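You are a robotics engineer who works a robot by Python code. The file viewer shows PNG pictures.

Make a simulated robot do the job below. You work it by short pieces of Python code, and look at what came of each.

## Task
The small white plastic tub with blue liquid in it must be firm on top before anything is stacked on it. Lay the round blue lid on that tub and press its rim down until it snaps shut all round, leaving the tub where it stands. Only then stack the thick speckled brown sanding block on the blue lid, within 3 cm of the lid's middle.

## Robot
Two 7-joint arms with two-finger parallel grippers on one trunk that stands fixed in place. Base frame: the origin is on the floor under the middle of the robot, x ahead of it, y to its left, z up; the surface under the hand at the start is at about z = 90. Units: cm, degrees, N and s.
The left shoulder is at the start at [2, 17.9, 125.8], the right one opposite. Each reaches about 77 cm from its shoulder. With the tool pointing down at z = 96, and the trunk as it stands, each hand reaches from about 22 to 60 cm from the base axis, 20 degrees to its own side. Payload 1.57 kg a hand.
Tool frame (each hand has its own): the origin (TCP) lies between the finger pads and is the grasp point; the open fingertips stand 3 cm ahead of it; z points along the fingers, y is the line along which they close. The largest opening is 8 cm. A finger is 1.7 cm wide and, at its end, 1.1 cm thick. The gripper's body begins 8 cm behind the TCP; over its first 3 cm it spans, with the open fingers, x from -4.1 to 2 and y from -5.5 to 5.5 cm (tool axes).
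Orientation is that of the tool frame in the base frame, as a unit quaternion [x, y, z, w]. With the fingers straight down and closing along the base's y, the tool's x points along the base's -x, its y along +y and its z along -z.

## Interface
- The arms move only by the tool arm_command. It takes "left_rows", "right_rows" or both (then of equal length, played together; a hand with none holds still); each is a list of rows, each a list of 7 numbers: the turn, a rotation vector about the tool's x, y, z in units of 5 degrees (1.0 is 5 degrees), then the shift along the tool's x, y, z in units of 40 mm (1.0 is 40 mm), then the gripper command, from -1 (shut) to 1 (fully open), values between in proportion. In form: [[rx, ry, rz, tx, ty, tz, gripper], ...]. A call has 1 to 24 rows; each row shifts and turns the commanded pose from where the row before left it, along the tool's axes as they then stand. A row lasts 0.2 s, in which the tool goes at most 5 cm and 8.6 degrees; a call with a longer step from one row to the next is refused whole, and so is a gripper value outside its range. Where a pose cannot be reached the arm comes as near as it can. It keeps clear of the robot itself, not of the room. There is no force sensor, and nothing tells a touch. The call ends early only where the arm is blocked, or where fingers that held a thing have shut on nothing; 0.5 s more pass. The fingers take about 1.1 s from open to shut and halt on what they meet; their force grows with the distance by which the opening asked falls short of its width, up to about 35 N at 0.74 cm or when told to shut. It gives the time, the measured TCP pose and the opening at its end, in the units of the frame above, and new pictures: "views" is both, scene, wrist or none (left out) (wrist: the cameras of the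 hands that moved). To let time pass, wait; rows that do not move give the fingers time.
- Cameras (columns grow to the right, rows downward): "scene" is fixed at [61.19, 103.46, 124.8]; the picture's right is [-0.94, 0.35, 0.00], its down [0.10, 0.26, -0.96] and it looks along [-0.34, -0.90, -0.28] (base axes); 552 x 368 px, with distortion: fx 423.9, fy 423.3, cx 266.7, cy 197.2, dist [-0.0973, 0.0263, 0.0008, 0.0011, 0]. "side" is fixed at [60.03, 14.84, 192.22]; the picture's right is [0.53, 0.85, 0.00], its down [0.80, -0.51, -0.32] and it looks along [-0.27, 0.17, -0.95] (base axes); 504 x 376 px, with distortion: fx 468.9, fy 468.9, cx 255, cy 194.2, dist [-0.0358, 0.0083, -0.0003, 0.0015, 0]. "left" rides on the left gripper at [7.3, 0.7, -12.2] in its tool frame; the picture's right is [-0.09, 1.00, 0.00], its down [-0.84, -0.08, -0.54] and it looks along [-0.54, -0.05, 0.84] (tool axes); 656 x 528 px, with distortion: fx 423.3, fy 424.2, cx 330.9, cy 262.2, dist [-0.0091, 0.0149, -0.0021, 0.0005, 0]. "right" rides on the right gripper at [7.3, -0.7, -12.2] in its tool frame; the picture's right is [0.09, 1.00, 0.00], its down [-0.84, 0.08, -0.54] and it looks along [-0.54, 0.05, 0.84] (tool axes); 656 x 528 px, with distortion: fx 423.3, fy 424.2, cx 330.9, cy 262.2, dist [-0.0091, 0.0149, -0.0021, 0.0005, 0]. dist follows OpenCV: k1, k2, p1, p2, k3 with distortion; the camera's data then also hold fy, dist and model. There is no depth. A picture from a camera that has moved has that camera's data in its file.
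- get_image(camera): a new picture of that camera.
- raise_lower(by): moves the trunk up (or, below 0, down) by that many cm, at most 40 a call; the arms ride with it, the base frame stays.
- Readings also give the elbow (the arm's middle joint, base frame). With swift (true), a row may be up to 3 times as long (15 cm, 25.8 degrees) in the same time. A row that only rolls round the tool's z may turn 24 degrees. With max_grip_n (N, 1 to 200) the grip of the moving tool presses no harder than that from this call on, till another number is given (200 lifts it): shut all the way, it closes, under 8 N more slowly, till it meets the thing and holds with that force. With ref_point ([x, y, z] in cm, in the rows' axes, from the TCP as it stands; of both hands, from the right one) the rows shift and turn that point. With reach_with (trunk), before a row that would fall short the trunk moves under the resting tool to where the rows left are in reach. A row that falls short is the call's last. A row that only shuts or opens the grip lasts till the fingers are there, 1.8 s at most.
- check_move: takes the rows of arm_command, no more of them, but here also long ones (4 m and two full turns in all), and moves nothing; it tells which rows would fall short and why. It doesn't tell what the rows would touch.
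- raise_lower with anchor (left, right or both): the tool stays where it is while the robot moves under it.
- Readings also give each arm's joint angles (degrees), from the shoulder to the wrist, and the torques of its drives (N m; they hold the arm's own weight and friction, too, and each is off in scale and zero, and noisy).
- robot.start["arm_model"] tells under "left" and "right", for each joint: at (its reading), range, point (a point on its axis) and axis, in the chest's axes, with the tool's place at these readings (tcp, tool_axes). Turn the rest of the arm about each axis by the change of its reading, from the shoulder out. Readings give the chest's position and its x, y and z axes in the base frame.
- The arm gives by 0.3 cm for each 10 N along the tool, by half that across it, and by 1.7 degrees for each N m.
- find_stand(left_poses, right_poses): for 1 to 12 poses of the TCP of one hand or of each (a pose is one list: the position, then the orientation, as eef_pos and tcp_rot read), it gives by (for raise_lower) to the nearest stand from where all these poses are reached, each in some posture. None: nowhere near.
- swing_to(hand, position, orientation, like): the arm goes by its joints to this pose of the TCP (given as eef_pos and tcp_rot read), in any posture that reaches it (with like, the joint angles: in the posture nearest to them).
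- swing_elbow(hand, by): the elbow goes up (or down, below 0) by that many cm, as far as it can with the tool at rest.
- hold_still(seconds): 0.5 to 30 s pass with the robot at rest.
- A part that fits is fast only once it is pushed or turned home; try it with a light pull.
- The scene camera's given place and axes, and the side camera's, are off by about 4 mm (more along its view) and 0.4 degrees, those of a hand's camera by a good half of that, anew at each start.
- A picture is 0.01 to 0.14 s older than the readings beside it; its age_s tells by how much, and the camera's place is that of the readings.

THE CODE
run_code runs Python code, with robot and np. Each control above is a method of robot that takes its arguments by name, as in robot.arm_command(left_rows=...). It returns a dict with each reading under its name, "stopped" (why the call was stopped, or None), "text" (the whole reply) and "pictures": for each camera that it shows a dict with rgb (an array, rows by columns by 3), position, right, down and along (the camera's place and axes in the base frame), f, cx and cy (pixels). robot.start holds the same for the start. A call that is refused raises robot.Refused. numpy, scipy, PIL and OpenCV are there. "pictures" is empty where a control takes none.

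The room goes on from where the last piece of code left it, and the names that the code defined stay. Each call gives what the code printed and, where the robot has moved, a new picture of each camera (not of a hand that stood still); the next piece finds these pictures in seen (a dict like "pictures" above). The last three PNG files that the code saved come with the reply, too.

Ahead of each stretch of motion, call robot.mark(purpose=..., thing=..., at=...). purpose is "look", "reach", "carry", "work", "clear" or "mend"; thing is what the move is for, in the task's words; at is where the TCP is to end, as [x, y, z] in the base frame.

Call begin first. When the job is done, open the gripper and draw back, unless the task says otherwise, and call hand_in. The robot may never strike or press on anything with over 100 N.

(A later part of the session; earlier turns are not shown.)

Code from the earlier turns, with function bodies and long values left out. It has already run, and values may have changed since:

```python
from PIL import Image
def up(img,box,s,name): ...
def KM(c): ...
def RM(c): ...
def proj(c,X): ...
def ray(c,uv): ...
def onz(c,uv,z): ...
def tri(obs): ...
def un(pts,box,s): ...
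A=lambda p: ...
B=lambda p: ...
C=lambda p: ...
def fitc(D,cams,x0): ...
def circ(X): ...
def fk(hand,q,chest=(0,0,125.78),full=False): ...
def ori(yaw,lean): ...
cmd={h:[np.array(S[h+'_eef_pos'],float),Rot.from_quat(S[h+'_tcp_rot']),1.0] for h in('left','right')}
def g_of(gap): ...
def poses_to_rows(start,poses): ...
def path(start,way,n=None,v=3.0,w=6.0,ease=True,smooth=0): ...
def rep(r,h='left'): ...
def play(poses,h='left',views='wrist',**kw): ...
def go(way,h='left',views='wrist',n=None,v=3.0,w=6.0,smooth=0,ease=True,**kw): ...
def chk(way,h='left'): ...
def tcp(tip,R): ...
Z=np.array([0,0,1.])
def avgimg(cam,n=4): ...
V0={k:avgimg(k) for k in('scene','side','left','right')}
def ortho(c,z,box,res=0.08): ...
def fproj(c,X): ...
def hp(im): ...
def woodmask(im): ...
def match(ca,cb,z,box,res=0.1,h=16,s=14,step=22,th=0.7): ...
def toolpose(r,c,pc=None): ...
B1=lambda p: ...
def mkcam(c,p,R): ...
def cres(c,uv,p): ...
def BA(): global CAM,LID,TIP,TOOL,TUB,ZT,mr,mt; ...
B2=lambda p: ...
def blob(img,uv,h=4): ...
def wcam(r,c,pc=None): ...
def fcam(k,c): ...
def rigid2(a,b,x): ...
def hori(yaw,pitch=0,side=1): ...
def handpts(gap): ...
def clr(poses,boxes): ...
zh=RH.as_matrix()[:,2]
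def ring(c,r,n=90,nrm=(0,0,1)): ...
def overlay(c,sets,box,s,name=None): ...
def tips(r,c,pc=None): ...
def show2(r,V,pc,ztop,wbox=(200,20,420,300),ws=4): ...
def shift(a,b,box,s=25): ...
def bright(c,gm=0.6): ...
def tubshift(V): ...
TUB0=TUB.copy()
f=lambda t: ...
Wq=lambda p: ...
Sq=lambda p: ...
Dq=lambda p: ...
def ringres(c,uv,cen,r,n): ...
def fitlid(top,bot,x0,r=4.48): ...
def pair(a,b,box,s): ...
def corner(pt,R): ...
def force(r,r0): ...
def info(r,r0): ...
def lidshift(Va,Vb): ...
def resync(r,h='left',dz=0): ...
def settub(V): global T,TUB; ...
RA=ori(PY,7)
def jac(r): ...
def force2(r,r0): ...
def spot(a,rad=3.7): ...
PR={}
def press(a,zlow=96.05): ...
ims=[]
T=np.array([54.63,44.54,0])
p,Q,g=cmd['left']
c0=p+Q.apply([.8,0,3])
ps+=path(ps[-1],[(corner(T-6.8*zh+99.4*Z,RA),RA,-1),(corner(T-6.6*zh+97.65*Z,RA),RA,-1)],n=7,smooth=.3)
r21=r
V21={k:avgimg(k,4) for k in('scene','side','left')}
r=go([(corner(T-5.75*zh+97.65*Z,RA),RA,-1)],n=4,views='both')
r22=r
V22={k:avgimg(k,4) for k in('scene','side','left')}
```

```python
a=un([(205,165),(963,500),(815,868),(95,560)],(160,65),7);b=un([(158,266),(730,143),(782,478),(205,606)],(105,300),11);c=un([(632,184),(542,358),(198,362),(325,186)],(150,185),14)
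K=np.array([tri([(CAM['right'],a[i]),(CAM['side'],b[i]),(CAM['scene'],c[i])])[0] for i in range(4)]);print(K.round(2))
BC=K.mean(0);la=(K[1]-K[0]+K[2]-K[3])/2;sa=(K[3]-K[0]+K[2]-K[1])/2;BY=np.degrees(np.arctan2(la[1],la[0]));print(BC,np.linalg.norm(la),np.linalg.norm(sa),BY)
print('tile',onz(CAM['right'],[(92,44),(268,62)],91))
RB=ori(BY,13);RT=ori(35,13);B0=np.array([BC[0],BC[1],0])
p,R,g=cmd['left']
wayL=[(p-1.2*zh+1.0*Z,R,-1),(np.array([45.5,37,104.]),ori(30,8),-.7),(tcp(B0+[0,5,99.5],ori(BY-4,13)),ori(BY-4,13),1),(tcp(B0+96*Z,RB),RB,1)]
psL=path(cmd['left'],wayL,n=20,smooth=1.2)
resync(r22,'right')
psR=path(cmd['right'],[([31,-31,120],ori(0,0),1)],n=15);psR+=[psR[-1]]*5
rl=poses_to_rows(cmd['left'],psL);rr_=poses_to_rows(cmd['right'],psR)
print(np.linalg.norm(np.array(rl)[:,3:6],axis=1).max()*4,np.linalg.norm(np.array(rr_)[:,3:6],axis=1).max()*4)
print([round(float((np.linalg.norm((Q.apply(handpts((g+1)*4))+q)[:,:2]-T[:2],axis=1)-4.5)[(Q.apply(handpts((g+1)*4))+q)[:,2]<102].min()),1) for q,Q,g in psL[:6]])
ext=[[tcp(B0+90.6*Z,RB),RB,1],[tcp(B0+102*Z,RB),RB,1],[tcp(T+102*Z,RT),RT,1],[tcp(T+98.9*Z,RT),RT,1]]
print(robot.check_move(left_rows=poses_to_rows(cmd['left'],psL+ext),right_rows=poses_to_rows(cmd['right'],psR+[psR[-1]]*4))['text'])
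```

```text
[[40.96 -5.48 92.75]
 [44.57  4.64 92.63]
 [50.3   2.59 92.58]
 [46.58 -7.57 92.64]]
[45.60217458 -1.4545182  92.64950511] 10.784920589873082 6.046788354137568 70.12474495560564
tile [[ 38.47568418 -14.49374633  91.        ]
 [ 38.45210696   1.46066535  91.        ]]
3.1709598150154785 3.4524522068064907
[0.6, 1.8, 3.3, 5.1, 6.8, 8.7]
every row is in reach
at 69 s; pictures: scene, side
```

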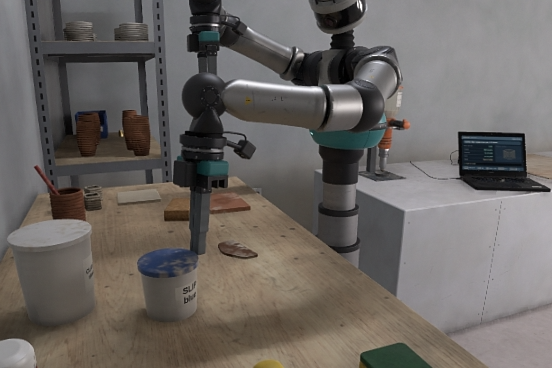

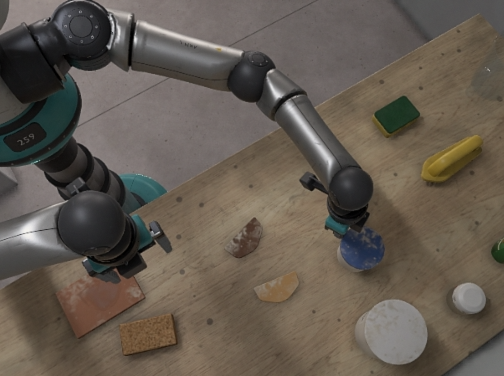

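```python
robot.mark(purpose='reach',thing='thick speckled brown sanding block',at=[float(x) for x in tcp(B0+90.6*Z,RB)])
r=robot.arm_command(left_rows=rl,right_rows=rr_,views='both');cmd['left']=list(psL[-1]);cmd['right']=list(psR[-1]);rep(r);rep(r,'right');r23=r
V23={k:avgimg(k,3) for k in('scene','side','left')};settub(V23)
edge=np.vstack([np.linspace(K[i],K[(i+1)%4],15) for i in range(4)])
overlay(wcam(r,V23['left'],cmd['left']),[edge],(180,40,480,340),3,'a.png')
overlay(bright(fcam('scene',V23['scene']),.75),[ring(T+98.1*Z,4.49,40),ring(T+97.4*Z,4.49,40)],(125,235,215,325),9,'b.png');
```

```text
t 73.5 stop None pos [45.17, -2.05, 99.39] err [-0.2   0.04  0.47] rot [-0.12  0.58 -0.06] gap 7.96 
  q [77.4, 4.0, -82.9, 71.6, 67.8, -101.3, 135.8] tq [13.57, 0.01, 3.97, 0.88, -0.3, -0.14, -0.03] chest 125.8
t 73.5 stop None pos [30.87, -30.89, 119.9] err [-0.13  0.11 -0.1 ] rot [-0.11  0.    0.  ] gap 8.02 
  q [112.5, 75.6, -84.1, 114.5, -72.4, 112.5, -137.2] tq [6.86, -2.75, 3.8, -0.99, 0.09, -0.01, 0.01] chest 125.8
tub shift [ 0.75150214 -0.47753435] 0.76263916 [-0.12800721 -0.10129246  0.        ] -0.15882197459953973 -0.03770395986281881
T [54.83999279 44.62070754  0.        ]
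at 73 s; pictures: scene, right, left, side, a.png, b.png
```

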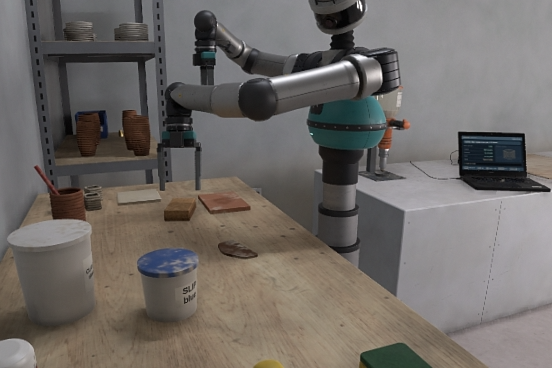

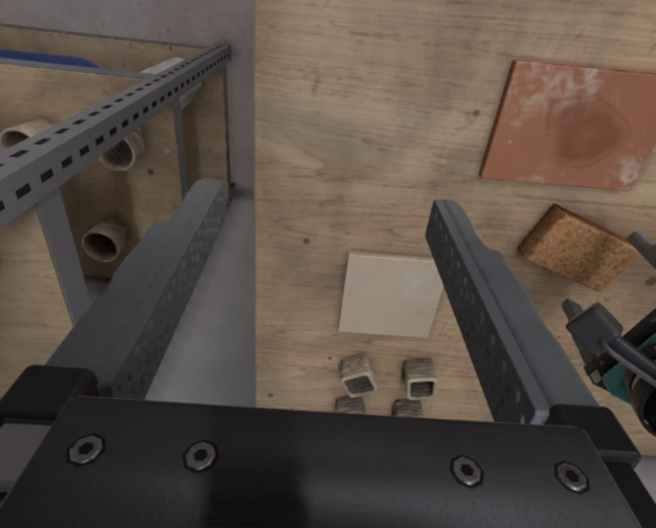

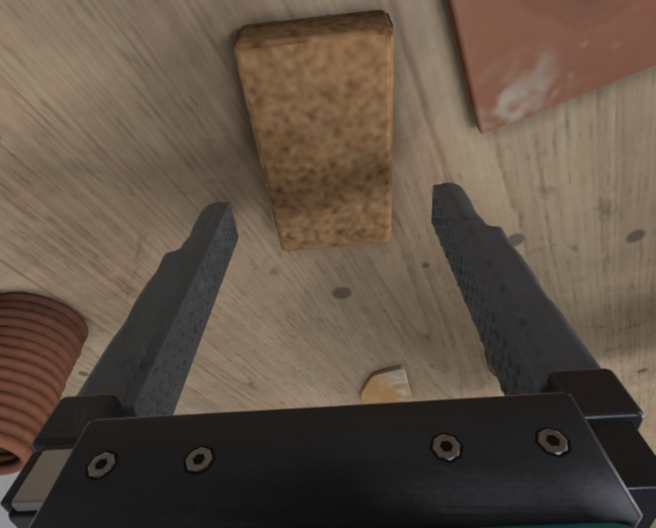

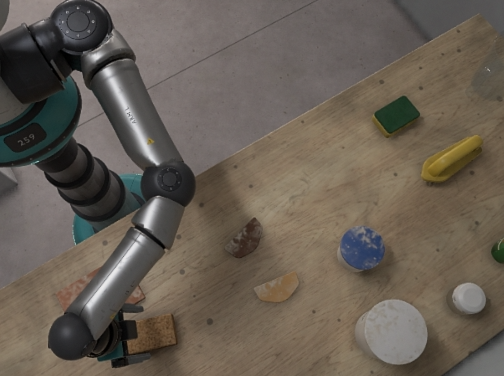

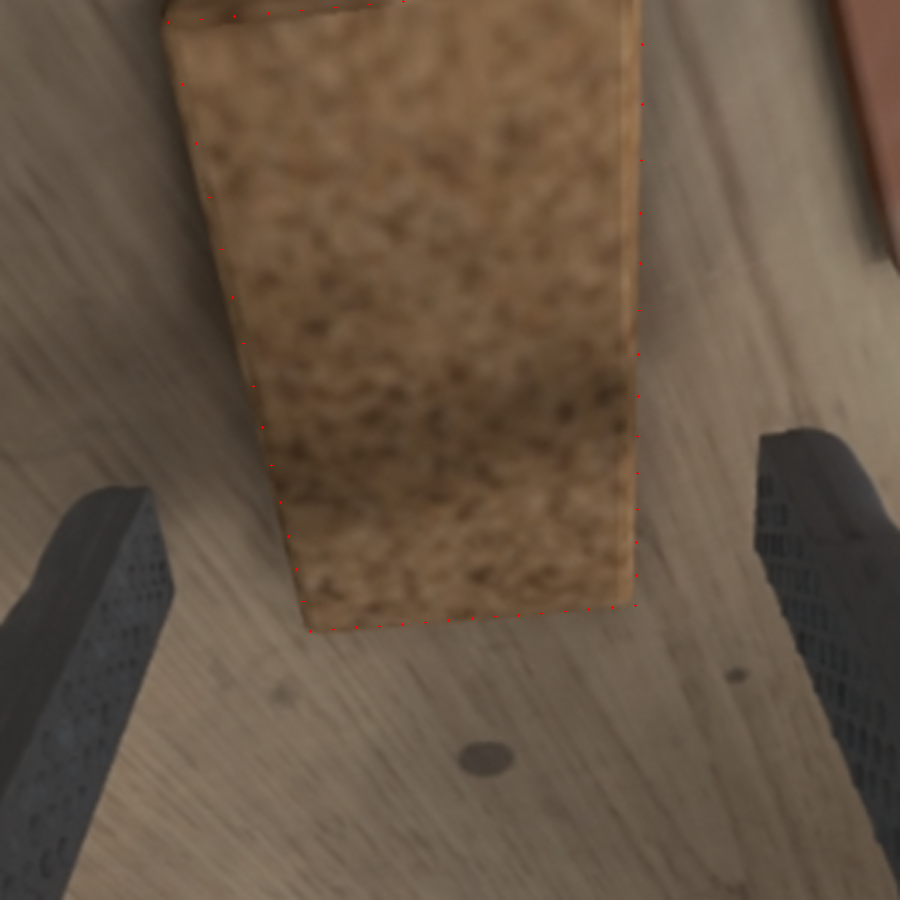

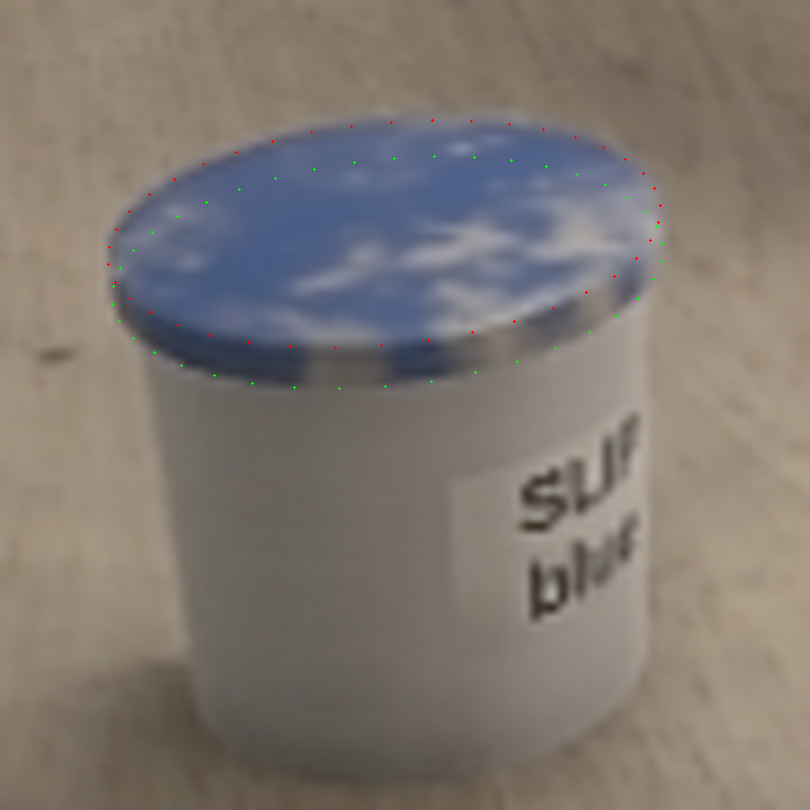

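```python
resync(r23)
zb=np.array([np.cos(np.radians(BY)),np.sin(np.radians(BY)),0])
tg=tcp(B0+0.2*zb+90.75*Z,RB)
ps=path(cmd['left'],[(tg,RB,1)],n=6)+[[tg,RB,-1]]
r=play(ps,views='both',max_grip_n=20);r24=r
pg,Rg=toolpose(r,r['pictures']['left'],cmd['left']);bin_=Rg.inv().apply(B0+90.0*Z-pg);print(bin_)
```

```text
t 76.3 stop None pos [45.52, -1.93, 93.51] err [ 0.08 -0.03 -0.16] rot [-0.36  0.13 -0.12] gap 6.11 
  q [71.8, 2.9, -85.6, 67.0, 62.9, -94.9, 134.1] tq [13.75, -1.19, 3.47, 0.68, -0.24, -0.12, -0.11] chest 125.8
[0.31453612 0.07997005 3.59544582]
at 76 s; pictures: scene, left, side
```

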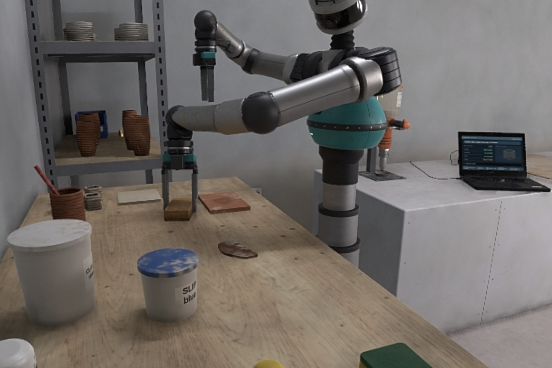

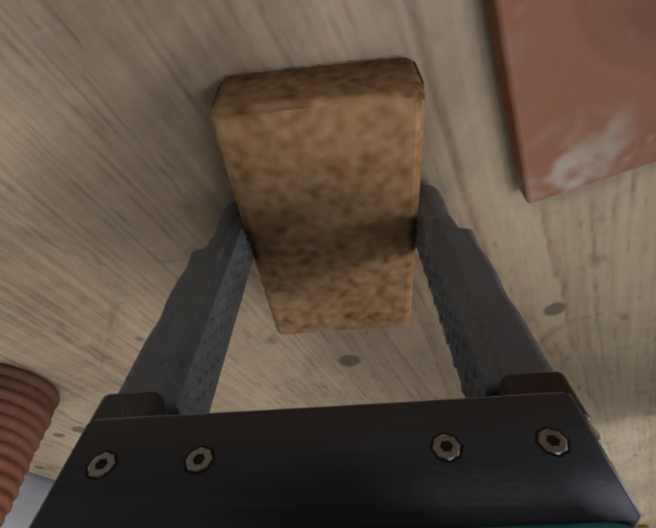

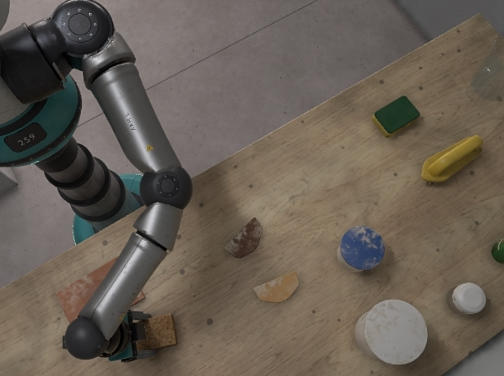

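```python
RT=ori(40,13);at=lambda P,R:np.array(P,float)-R.apply(bin_)
robot.mark(purpose='carry',thing='thick speckled brown sanding block',at=[float(x) for x in at(T+98.3*Z,RT)])
way=[(at(B0+[0,0.6,96],RB),RB,-1),(at([48,14,101],ori(60,13)),ori(60,13),-1),(at(T+[-.4,-1.8,102],RT),RT,-1),(at(T+99.6*Z,RT),RT,-1)]
ps=path(cmd['left'],way,n=22,smooth=1.2)
t=robot.check_move(left_rows=poses_to_rows(cmd['left'],ps+[[at(T+98*Z,RT),RT,-1]]))['text'];print(t)
if 'every row' in t:
    r=play(ps,views='both');r25=r
    V25={k:avgimg(k,2) for k in('scene','side','left')}
    p,R=toolpose(r,V25['left']);print('block bottom',p+R.apply(bin_)-T,'tilt',(R*Rg.inv()).apply(Z))
    overlay(bright(fcam('scene',V25['scene']),.75),[ring(T+98.1*Z,4.49,40)],(115,215,225,325),8,'b.png')
```

```text
every row is in reach
t 81.1 stop None pos [54.53, 44.24, 102.8] err [ 0.02  0.   -0.37] rot [-0.22 -0.04  0.24] gap 6.11 
  q [81.5, 45.9, -75.7, 43.4, 72.2, -80.8, 37.5] tq [13.76, 1.58, 2.77, 0.88, -0.35, 0.26, -0.03] chest 125.84
block bottom [-1.70428860e-02 -3.51709926e-03  9.91813852e+01] tilt [-0.0051083   0.00110698  0.99998634]
at 81 s; pictures: scene, left, side, b.png
```

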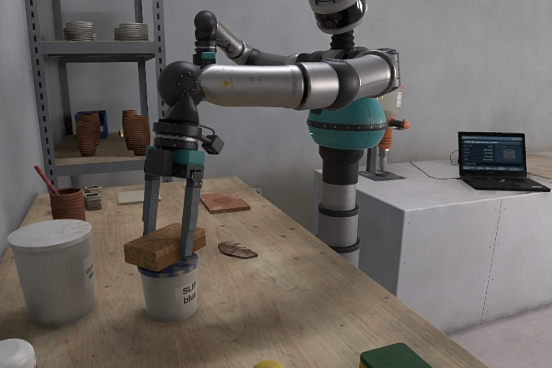

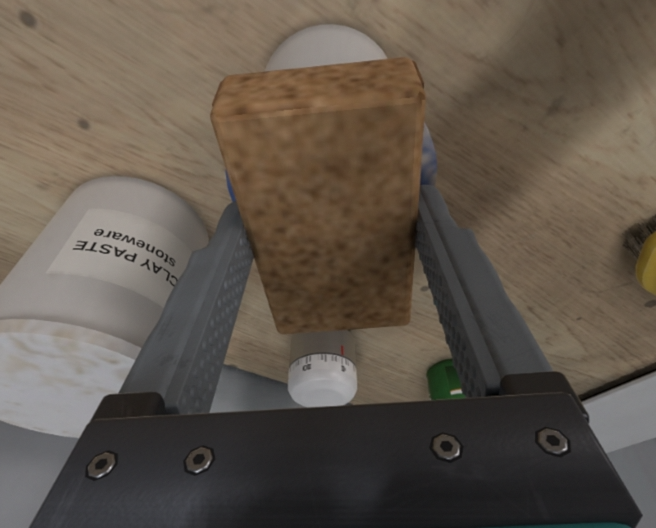

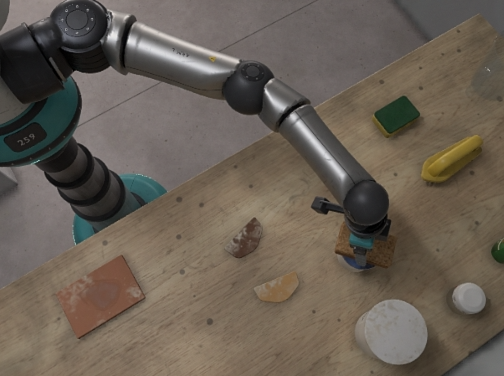

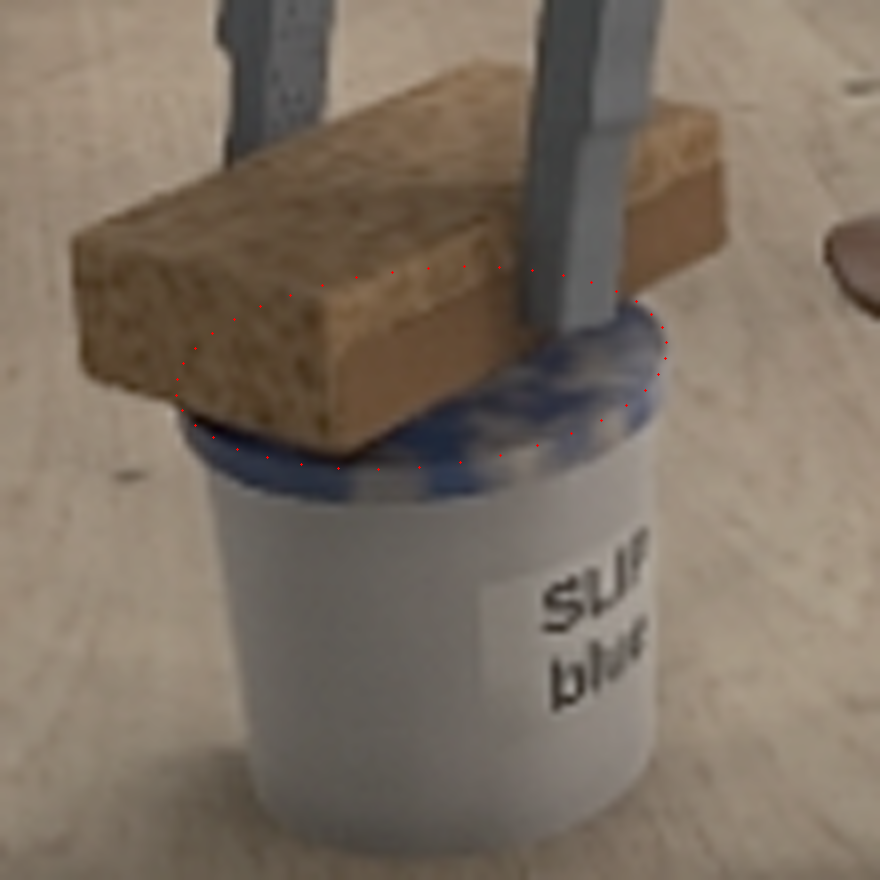

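```python
p,R,g=cmd['left']
r=go([(p-1.05*Z,R,-1)],n=4,views=None);print(force2(r,r25)[0])
p,R,g=cmd['left'];end=p+np.array([-13,-4,13.])
robot.mark(purpose='clear',thing='thick speckled brown sanding block',at=[float(x) for x in end])
ps=[[p,R,1]];ps+=path(ps[0],[(p-5.5*R.as_matrix()[:,2],R,1),(end,ori(36,13),1)],n=11,smooth=0.8,v=2.5)
t=robot.check_move(left_rows=poses_to_rows(cmd['left'],ps))['text'];print(t)
if 'every row' in t and r['stopped'] is None:
    r=play(ps,views='both')
    V26={k:avgimg(k,3) for k in('scene','side','left')};settub(V26)
    overlay(bright(V26['scene'],.75),[],(115,215,225,325),8,'a.png');overlay(bright(V26['side'],.75),[],(320,210,410,290),10,'b.png')
```

```text
t 82.1 stop None pos [54.56, 44.33, 101.98] err [ 0.05  0.09 -0.14] rot [-0.22 -0.04  0.24] gap 6.11 
  q [80.6, 45.3, -75.6, 42.4, 72.1, -79.8, 37.2] tq [11.96, 1.17, 2.37, 0.09, -0.16, 0.18, -0.12] chest 125.84
[ 0.14 -0.34 -3.78  0.06]
every row is in reach
t 85.4 stop None pos [41.51, 40.3, 114.79] err [ 0.    0.06 -0.33] rot [-0.16  0.15 -0.01] gap 7.98 
  q [89.5, 72.9, -71.0, 95.7, 80.6, -101.5, 56.2] tq [9.59, 0.08, 4.22, -0.48, -0.26, 0.05, -0.14] chest 125.85
tub shift [ 0.75807828 -0.47119057] 0.76726794 [-0.12855536 -0.09914384  0.        ] -0.15841071965061648 -0.035524997586973056
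T [54.83944464 44.62285616  0.        ]
at 85 s; pictures: scene, left, side, a.png, b.png
```

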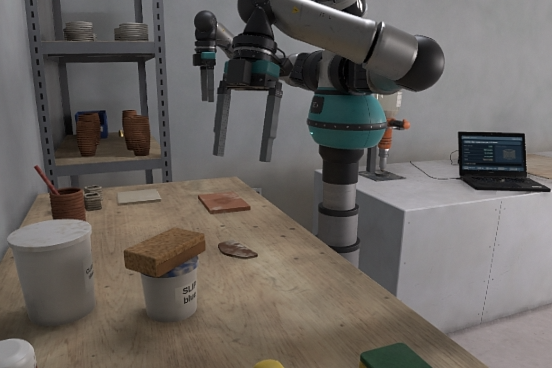

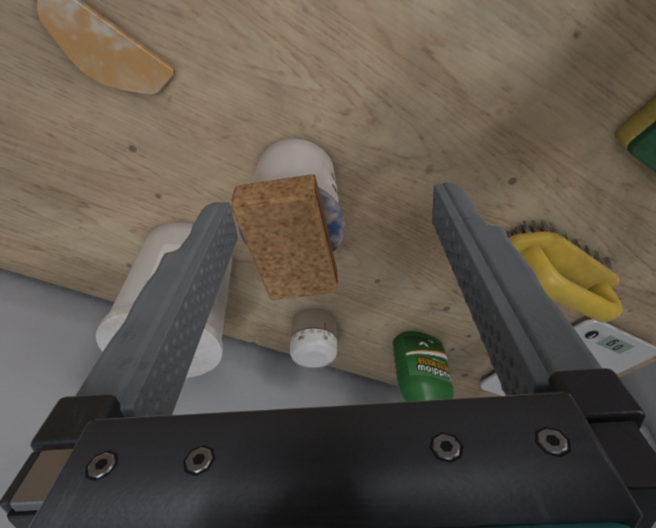

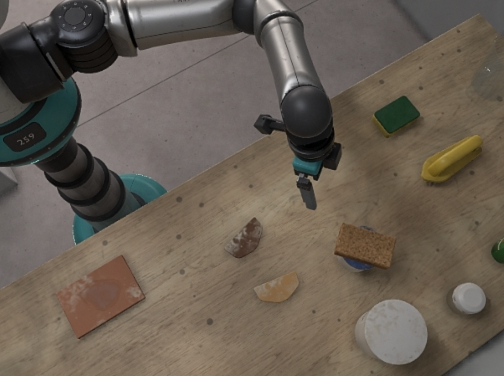

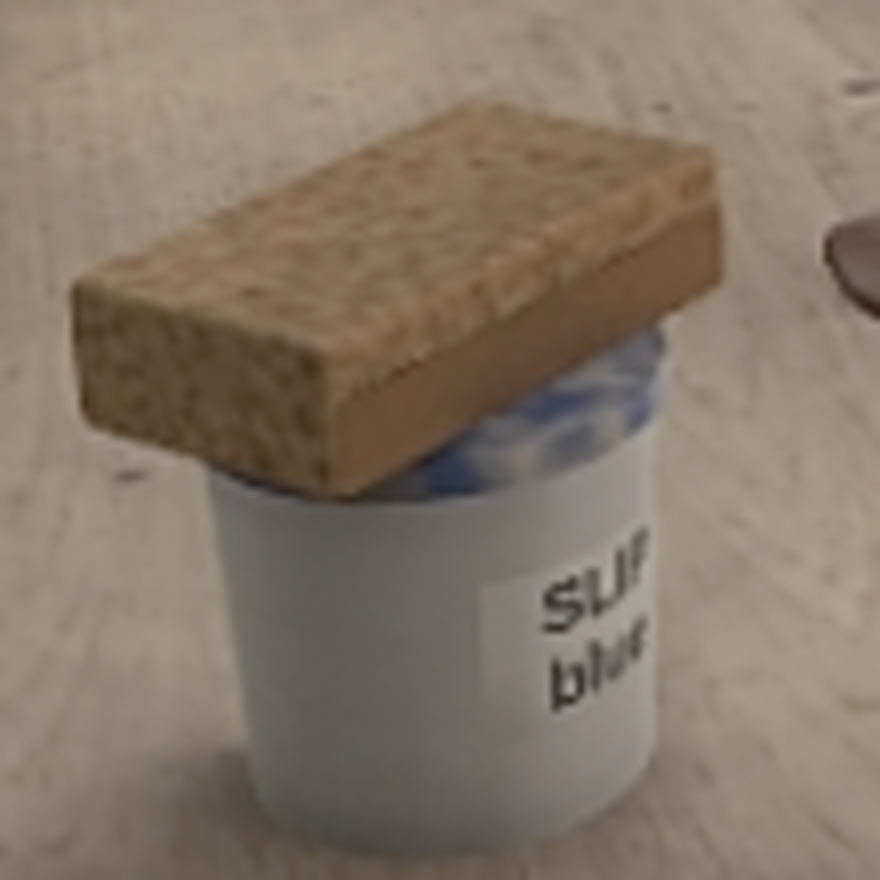

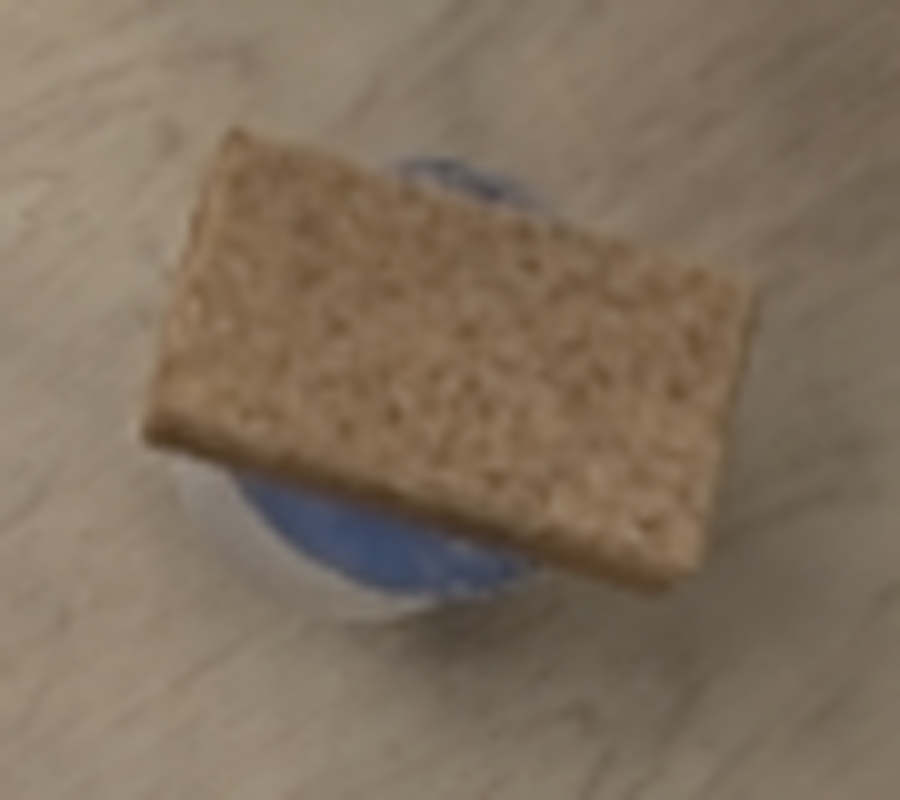

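```python
b=un([(232,126),(758,283),(697,568),(158,408)],(320,210),10);c=un([(718,150),(330,352),(72,283),(480,100)],(115,215),8)
K2=np.array([tri([(CAM['side'],b[i]),(CAM['scene'],c[i])])[0] for i in range(4)]);print(K2.round(2));print('block offset',(K2.mean(0)-T)[:2].round(2),'tub moved',(T[:2]-TUB0[:2]).round(2))
```

```text
[[ 48.86  43.36 101.05]
 [ 57.05  50.34 101.03]
 [ 60.97  45.82 101.02]
 [ 52.72  38.78 100.98]]
block offset [ 0.06 -0.05] tub moved [0.05 0.  ]
at 85 s; pictures: none, as the robot has not moved
```

Request:
hand_in()

```text
Handed in.
```

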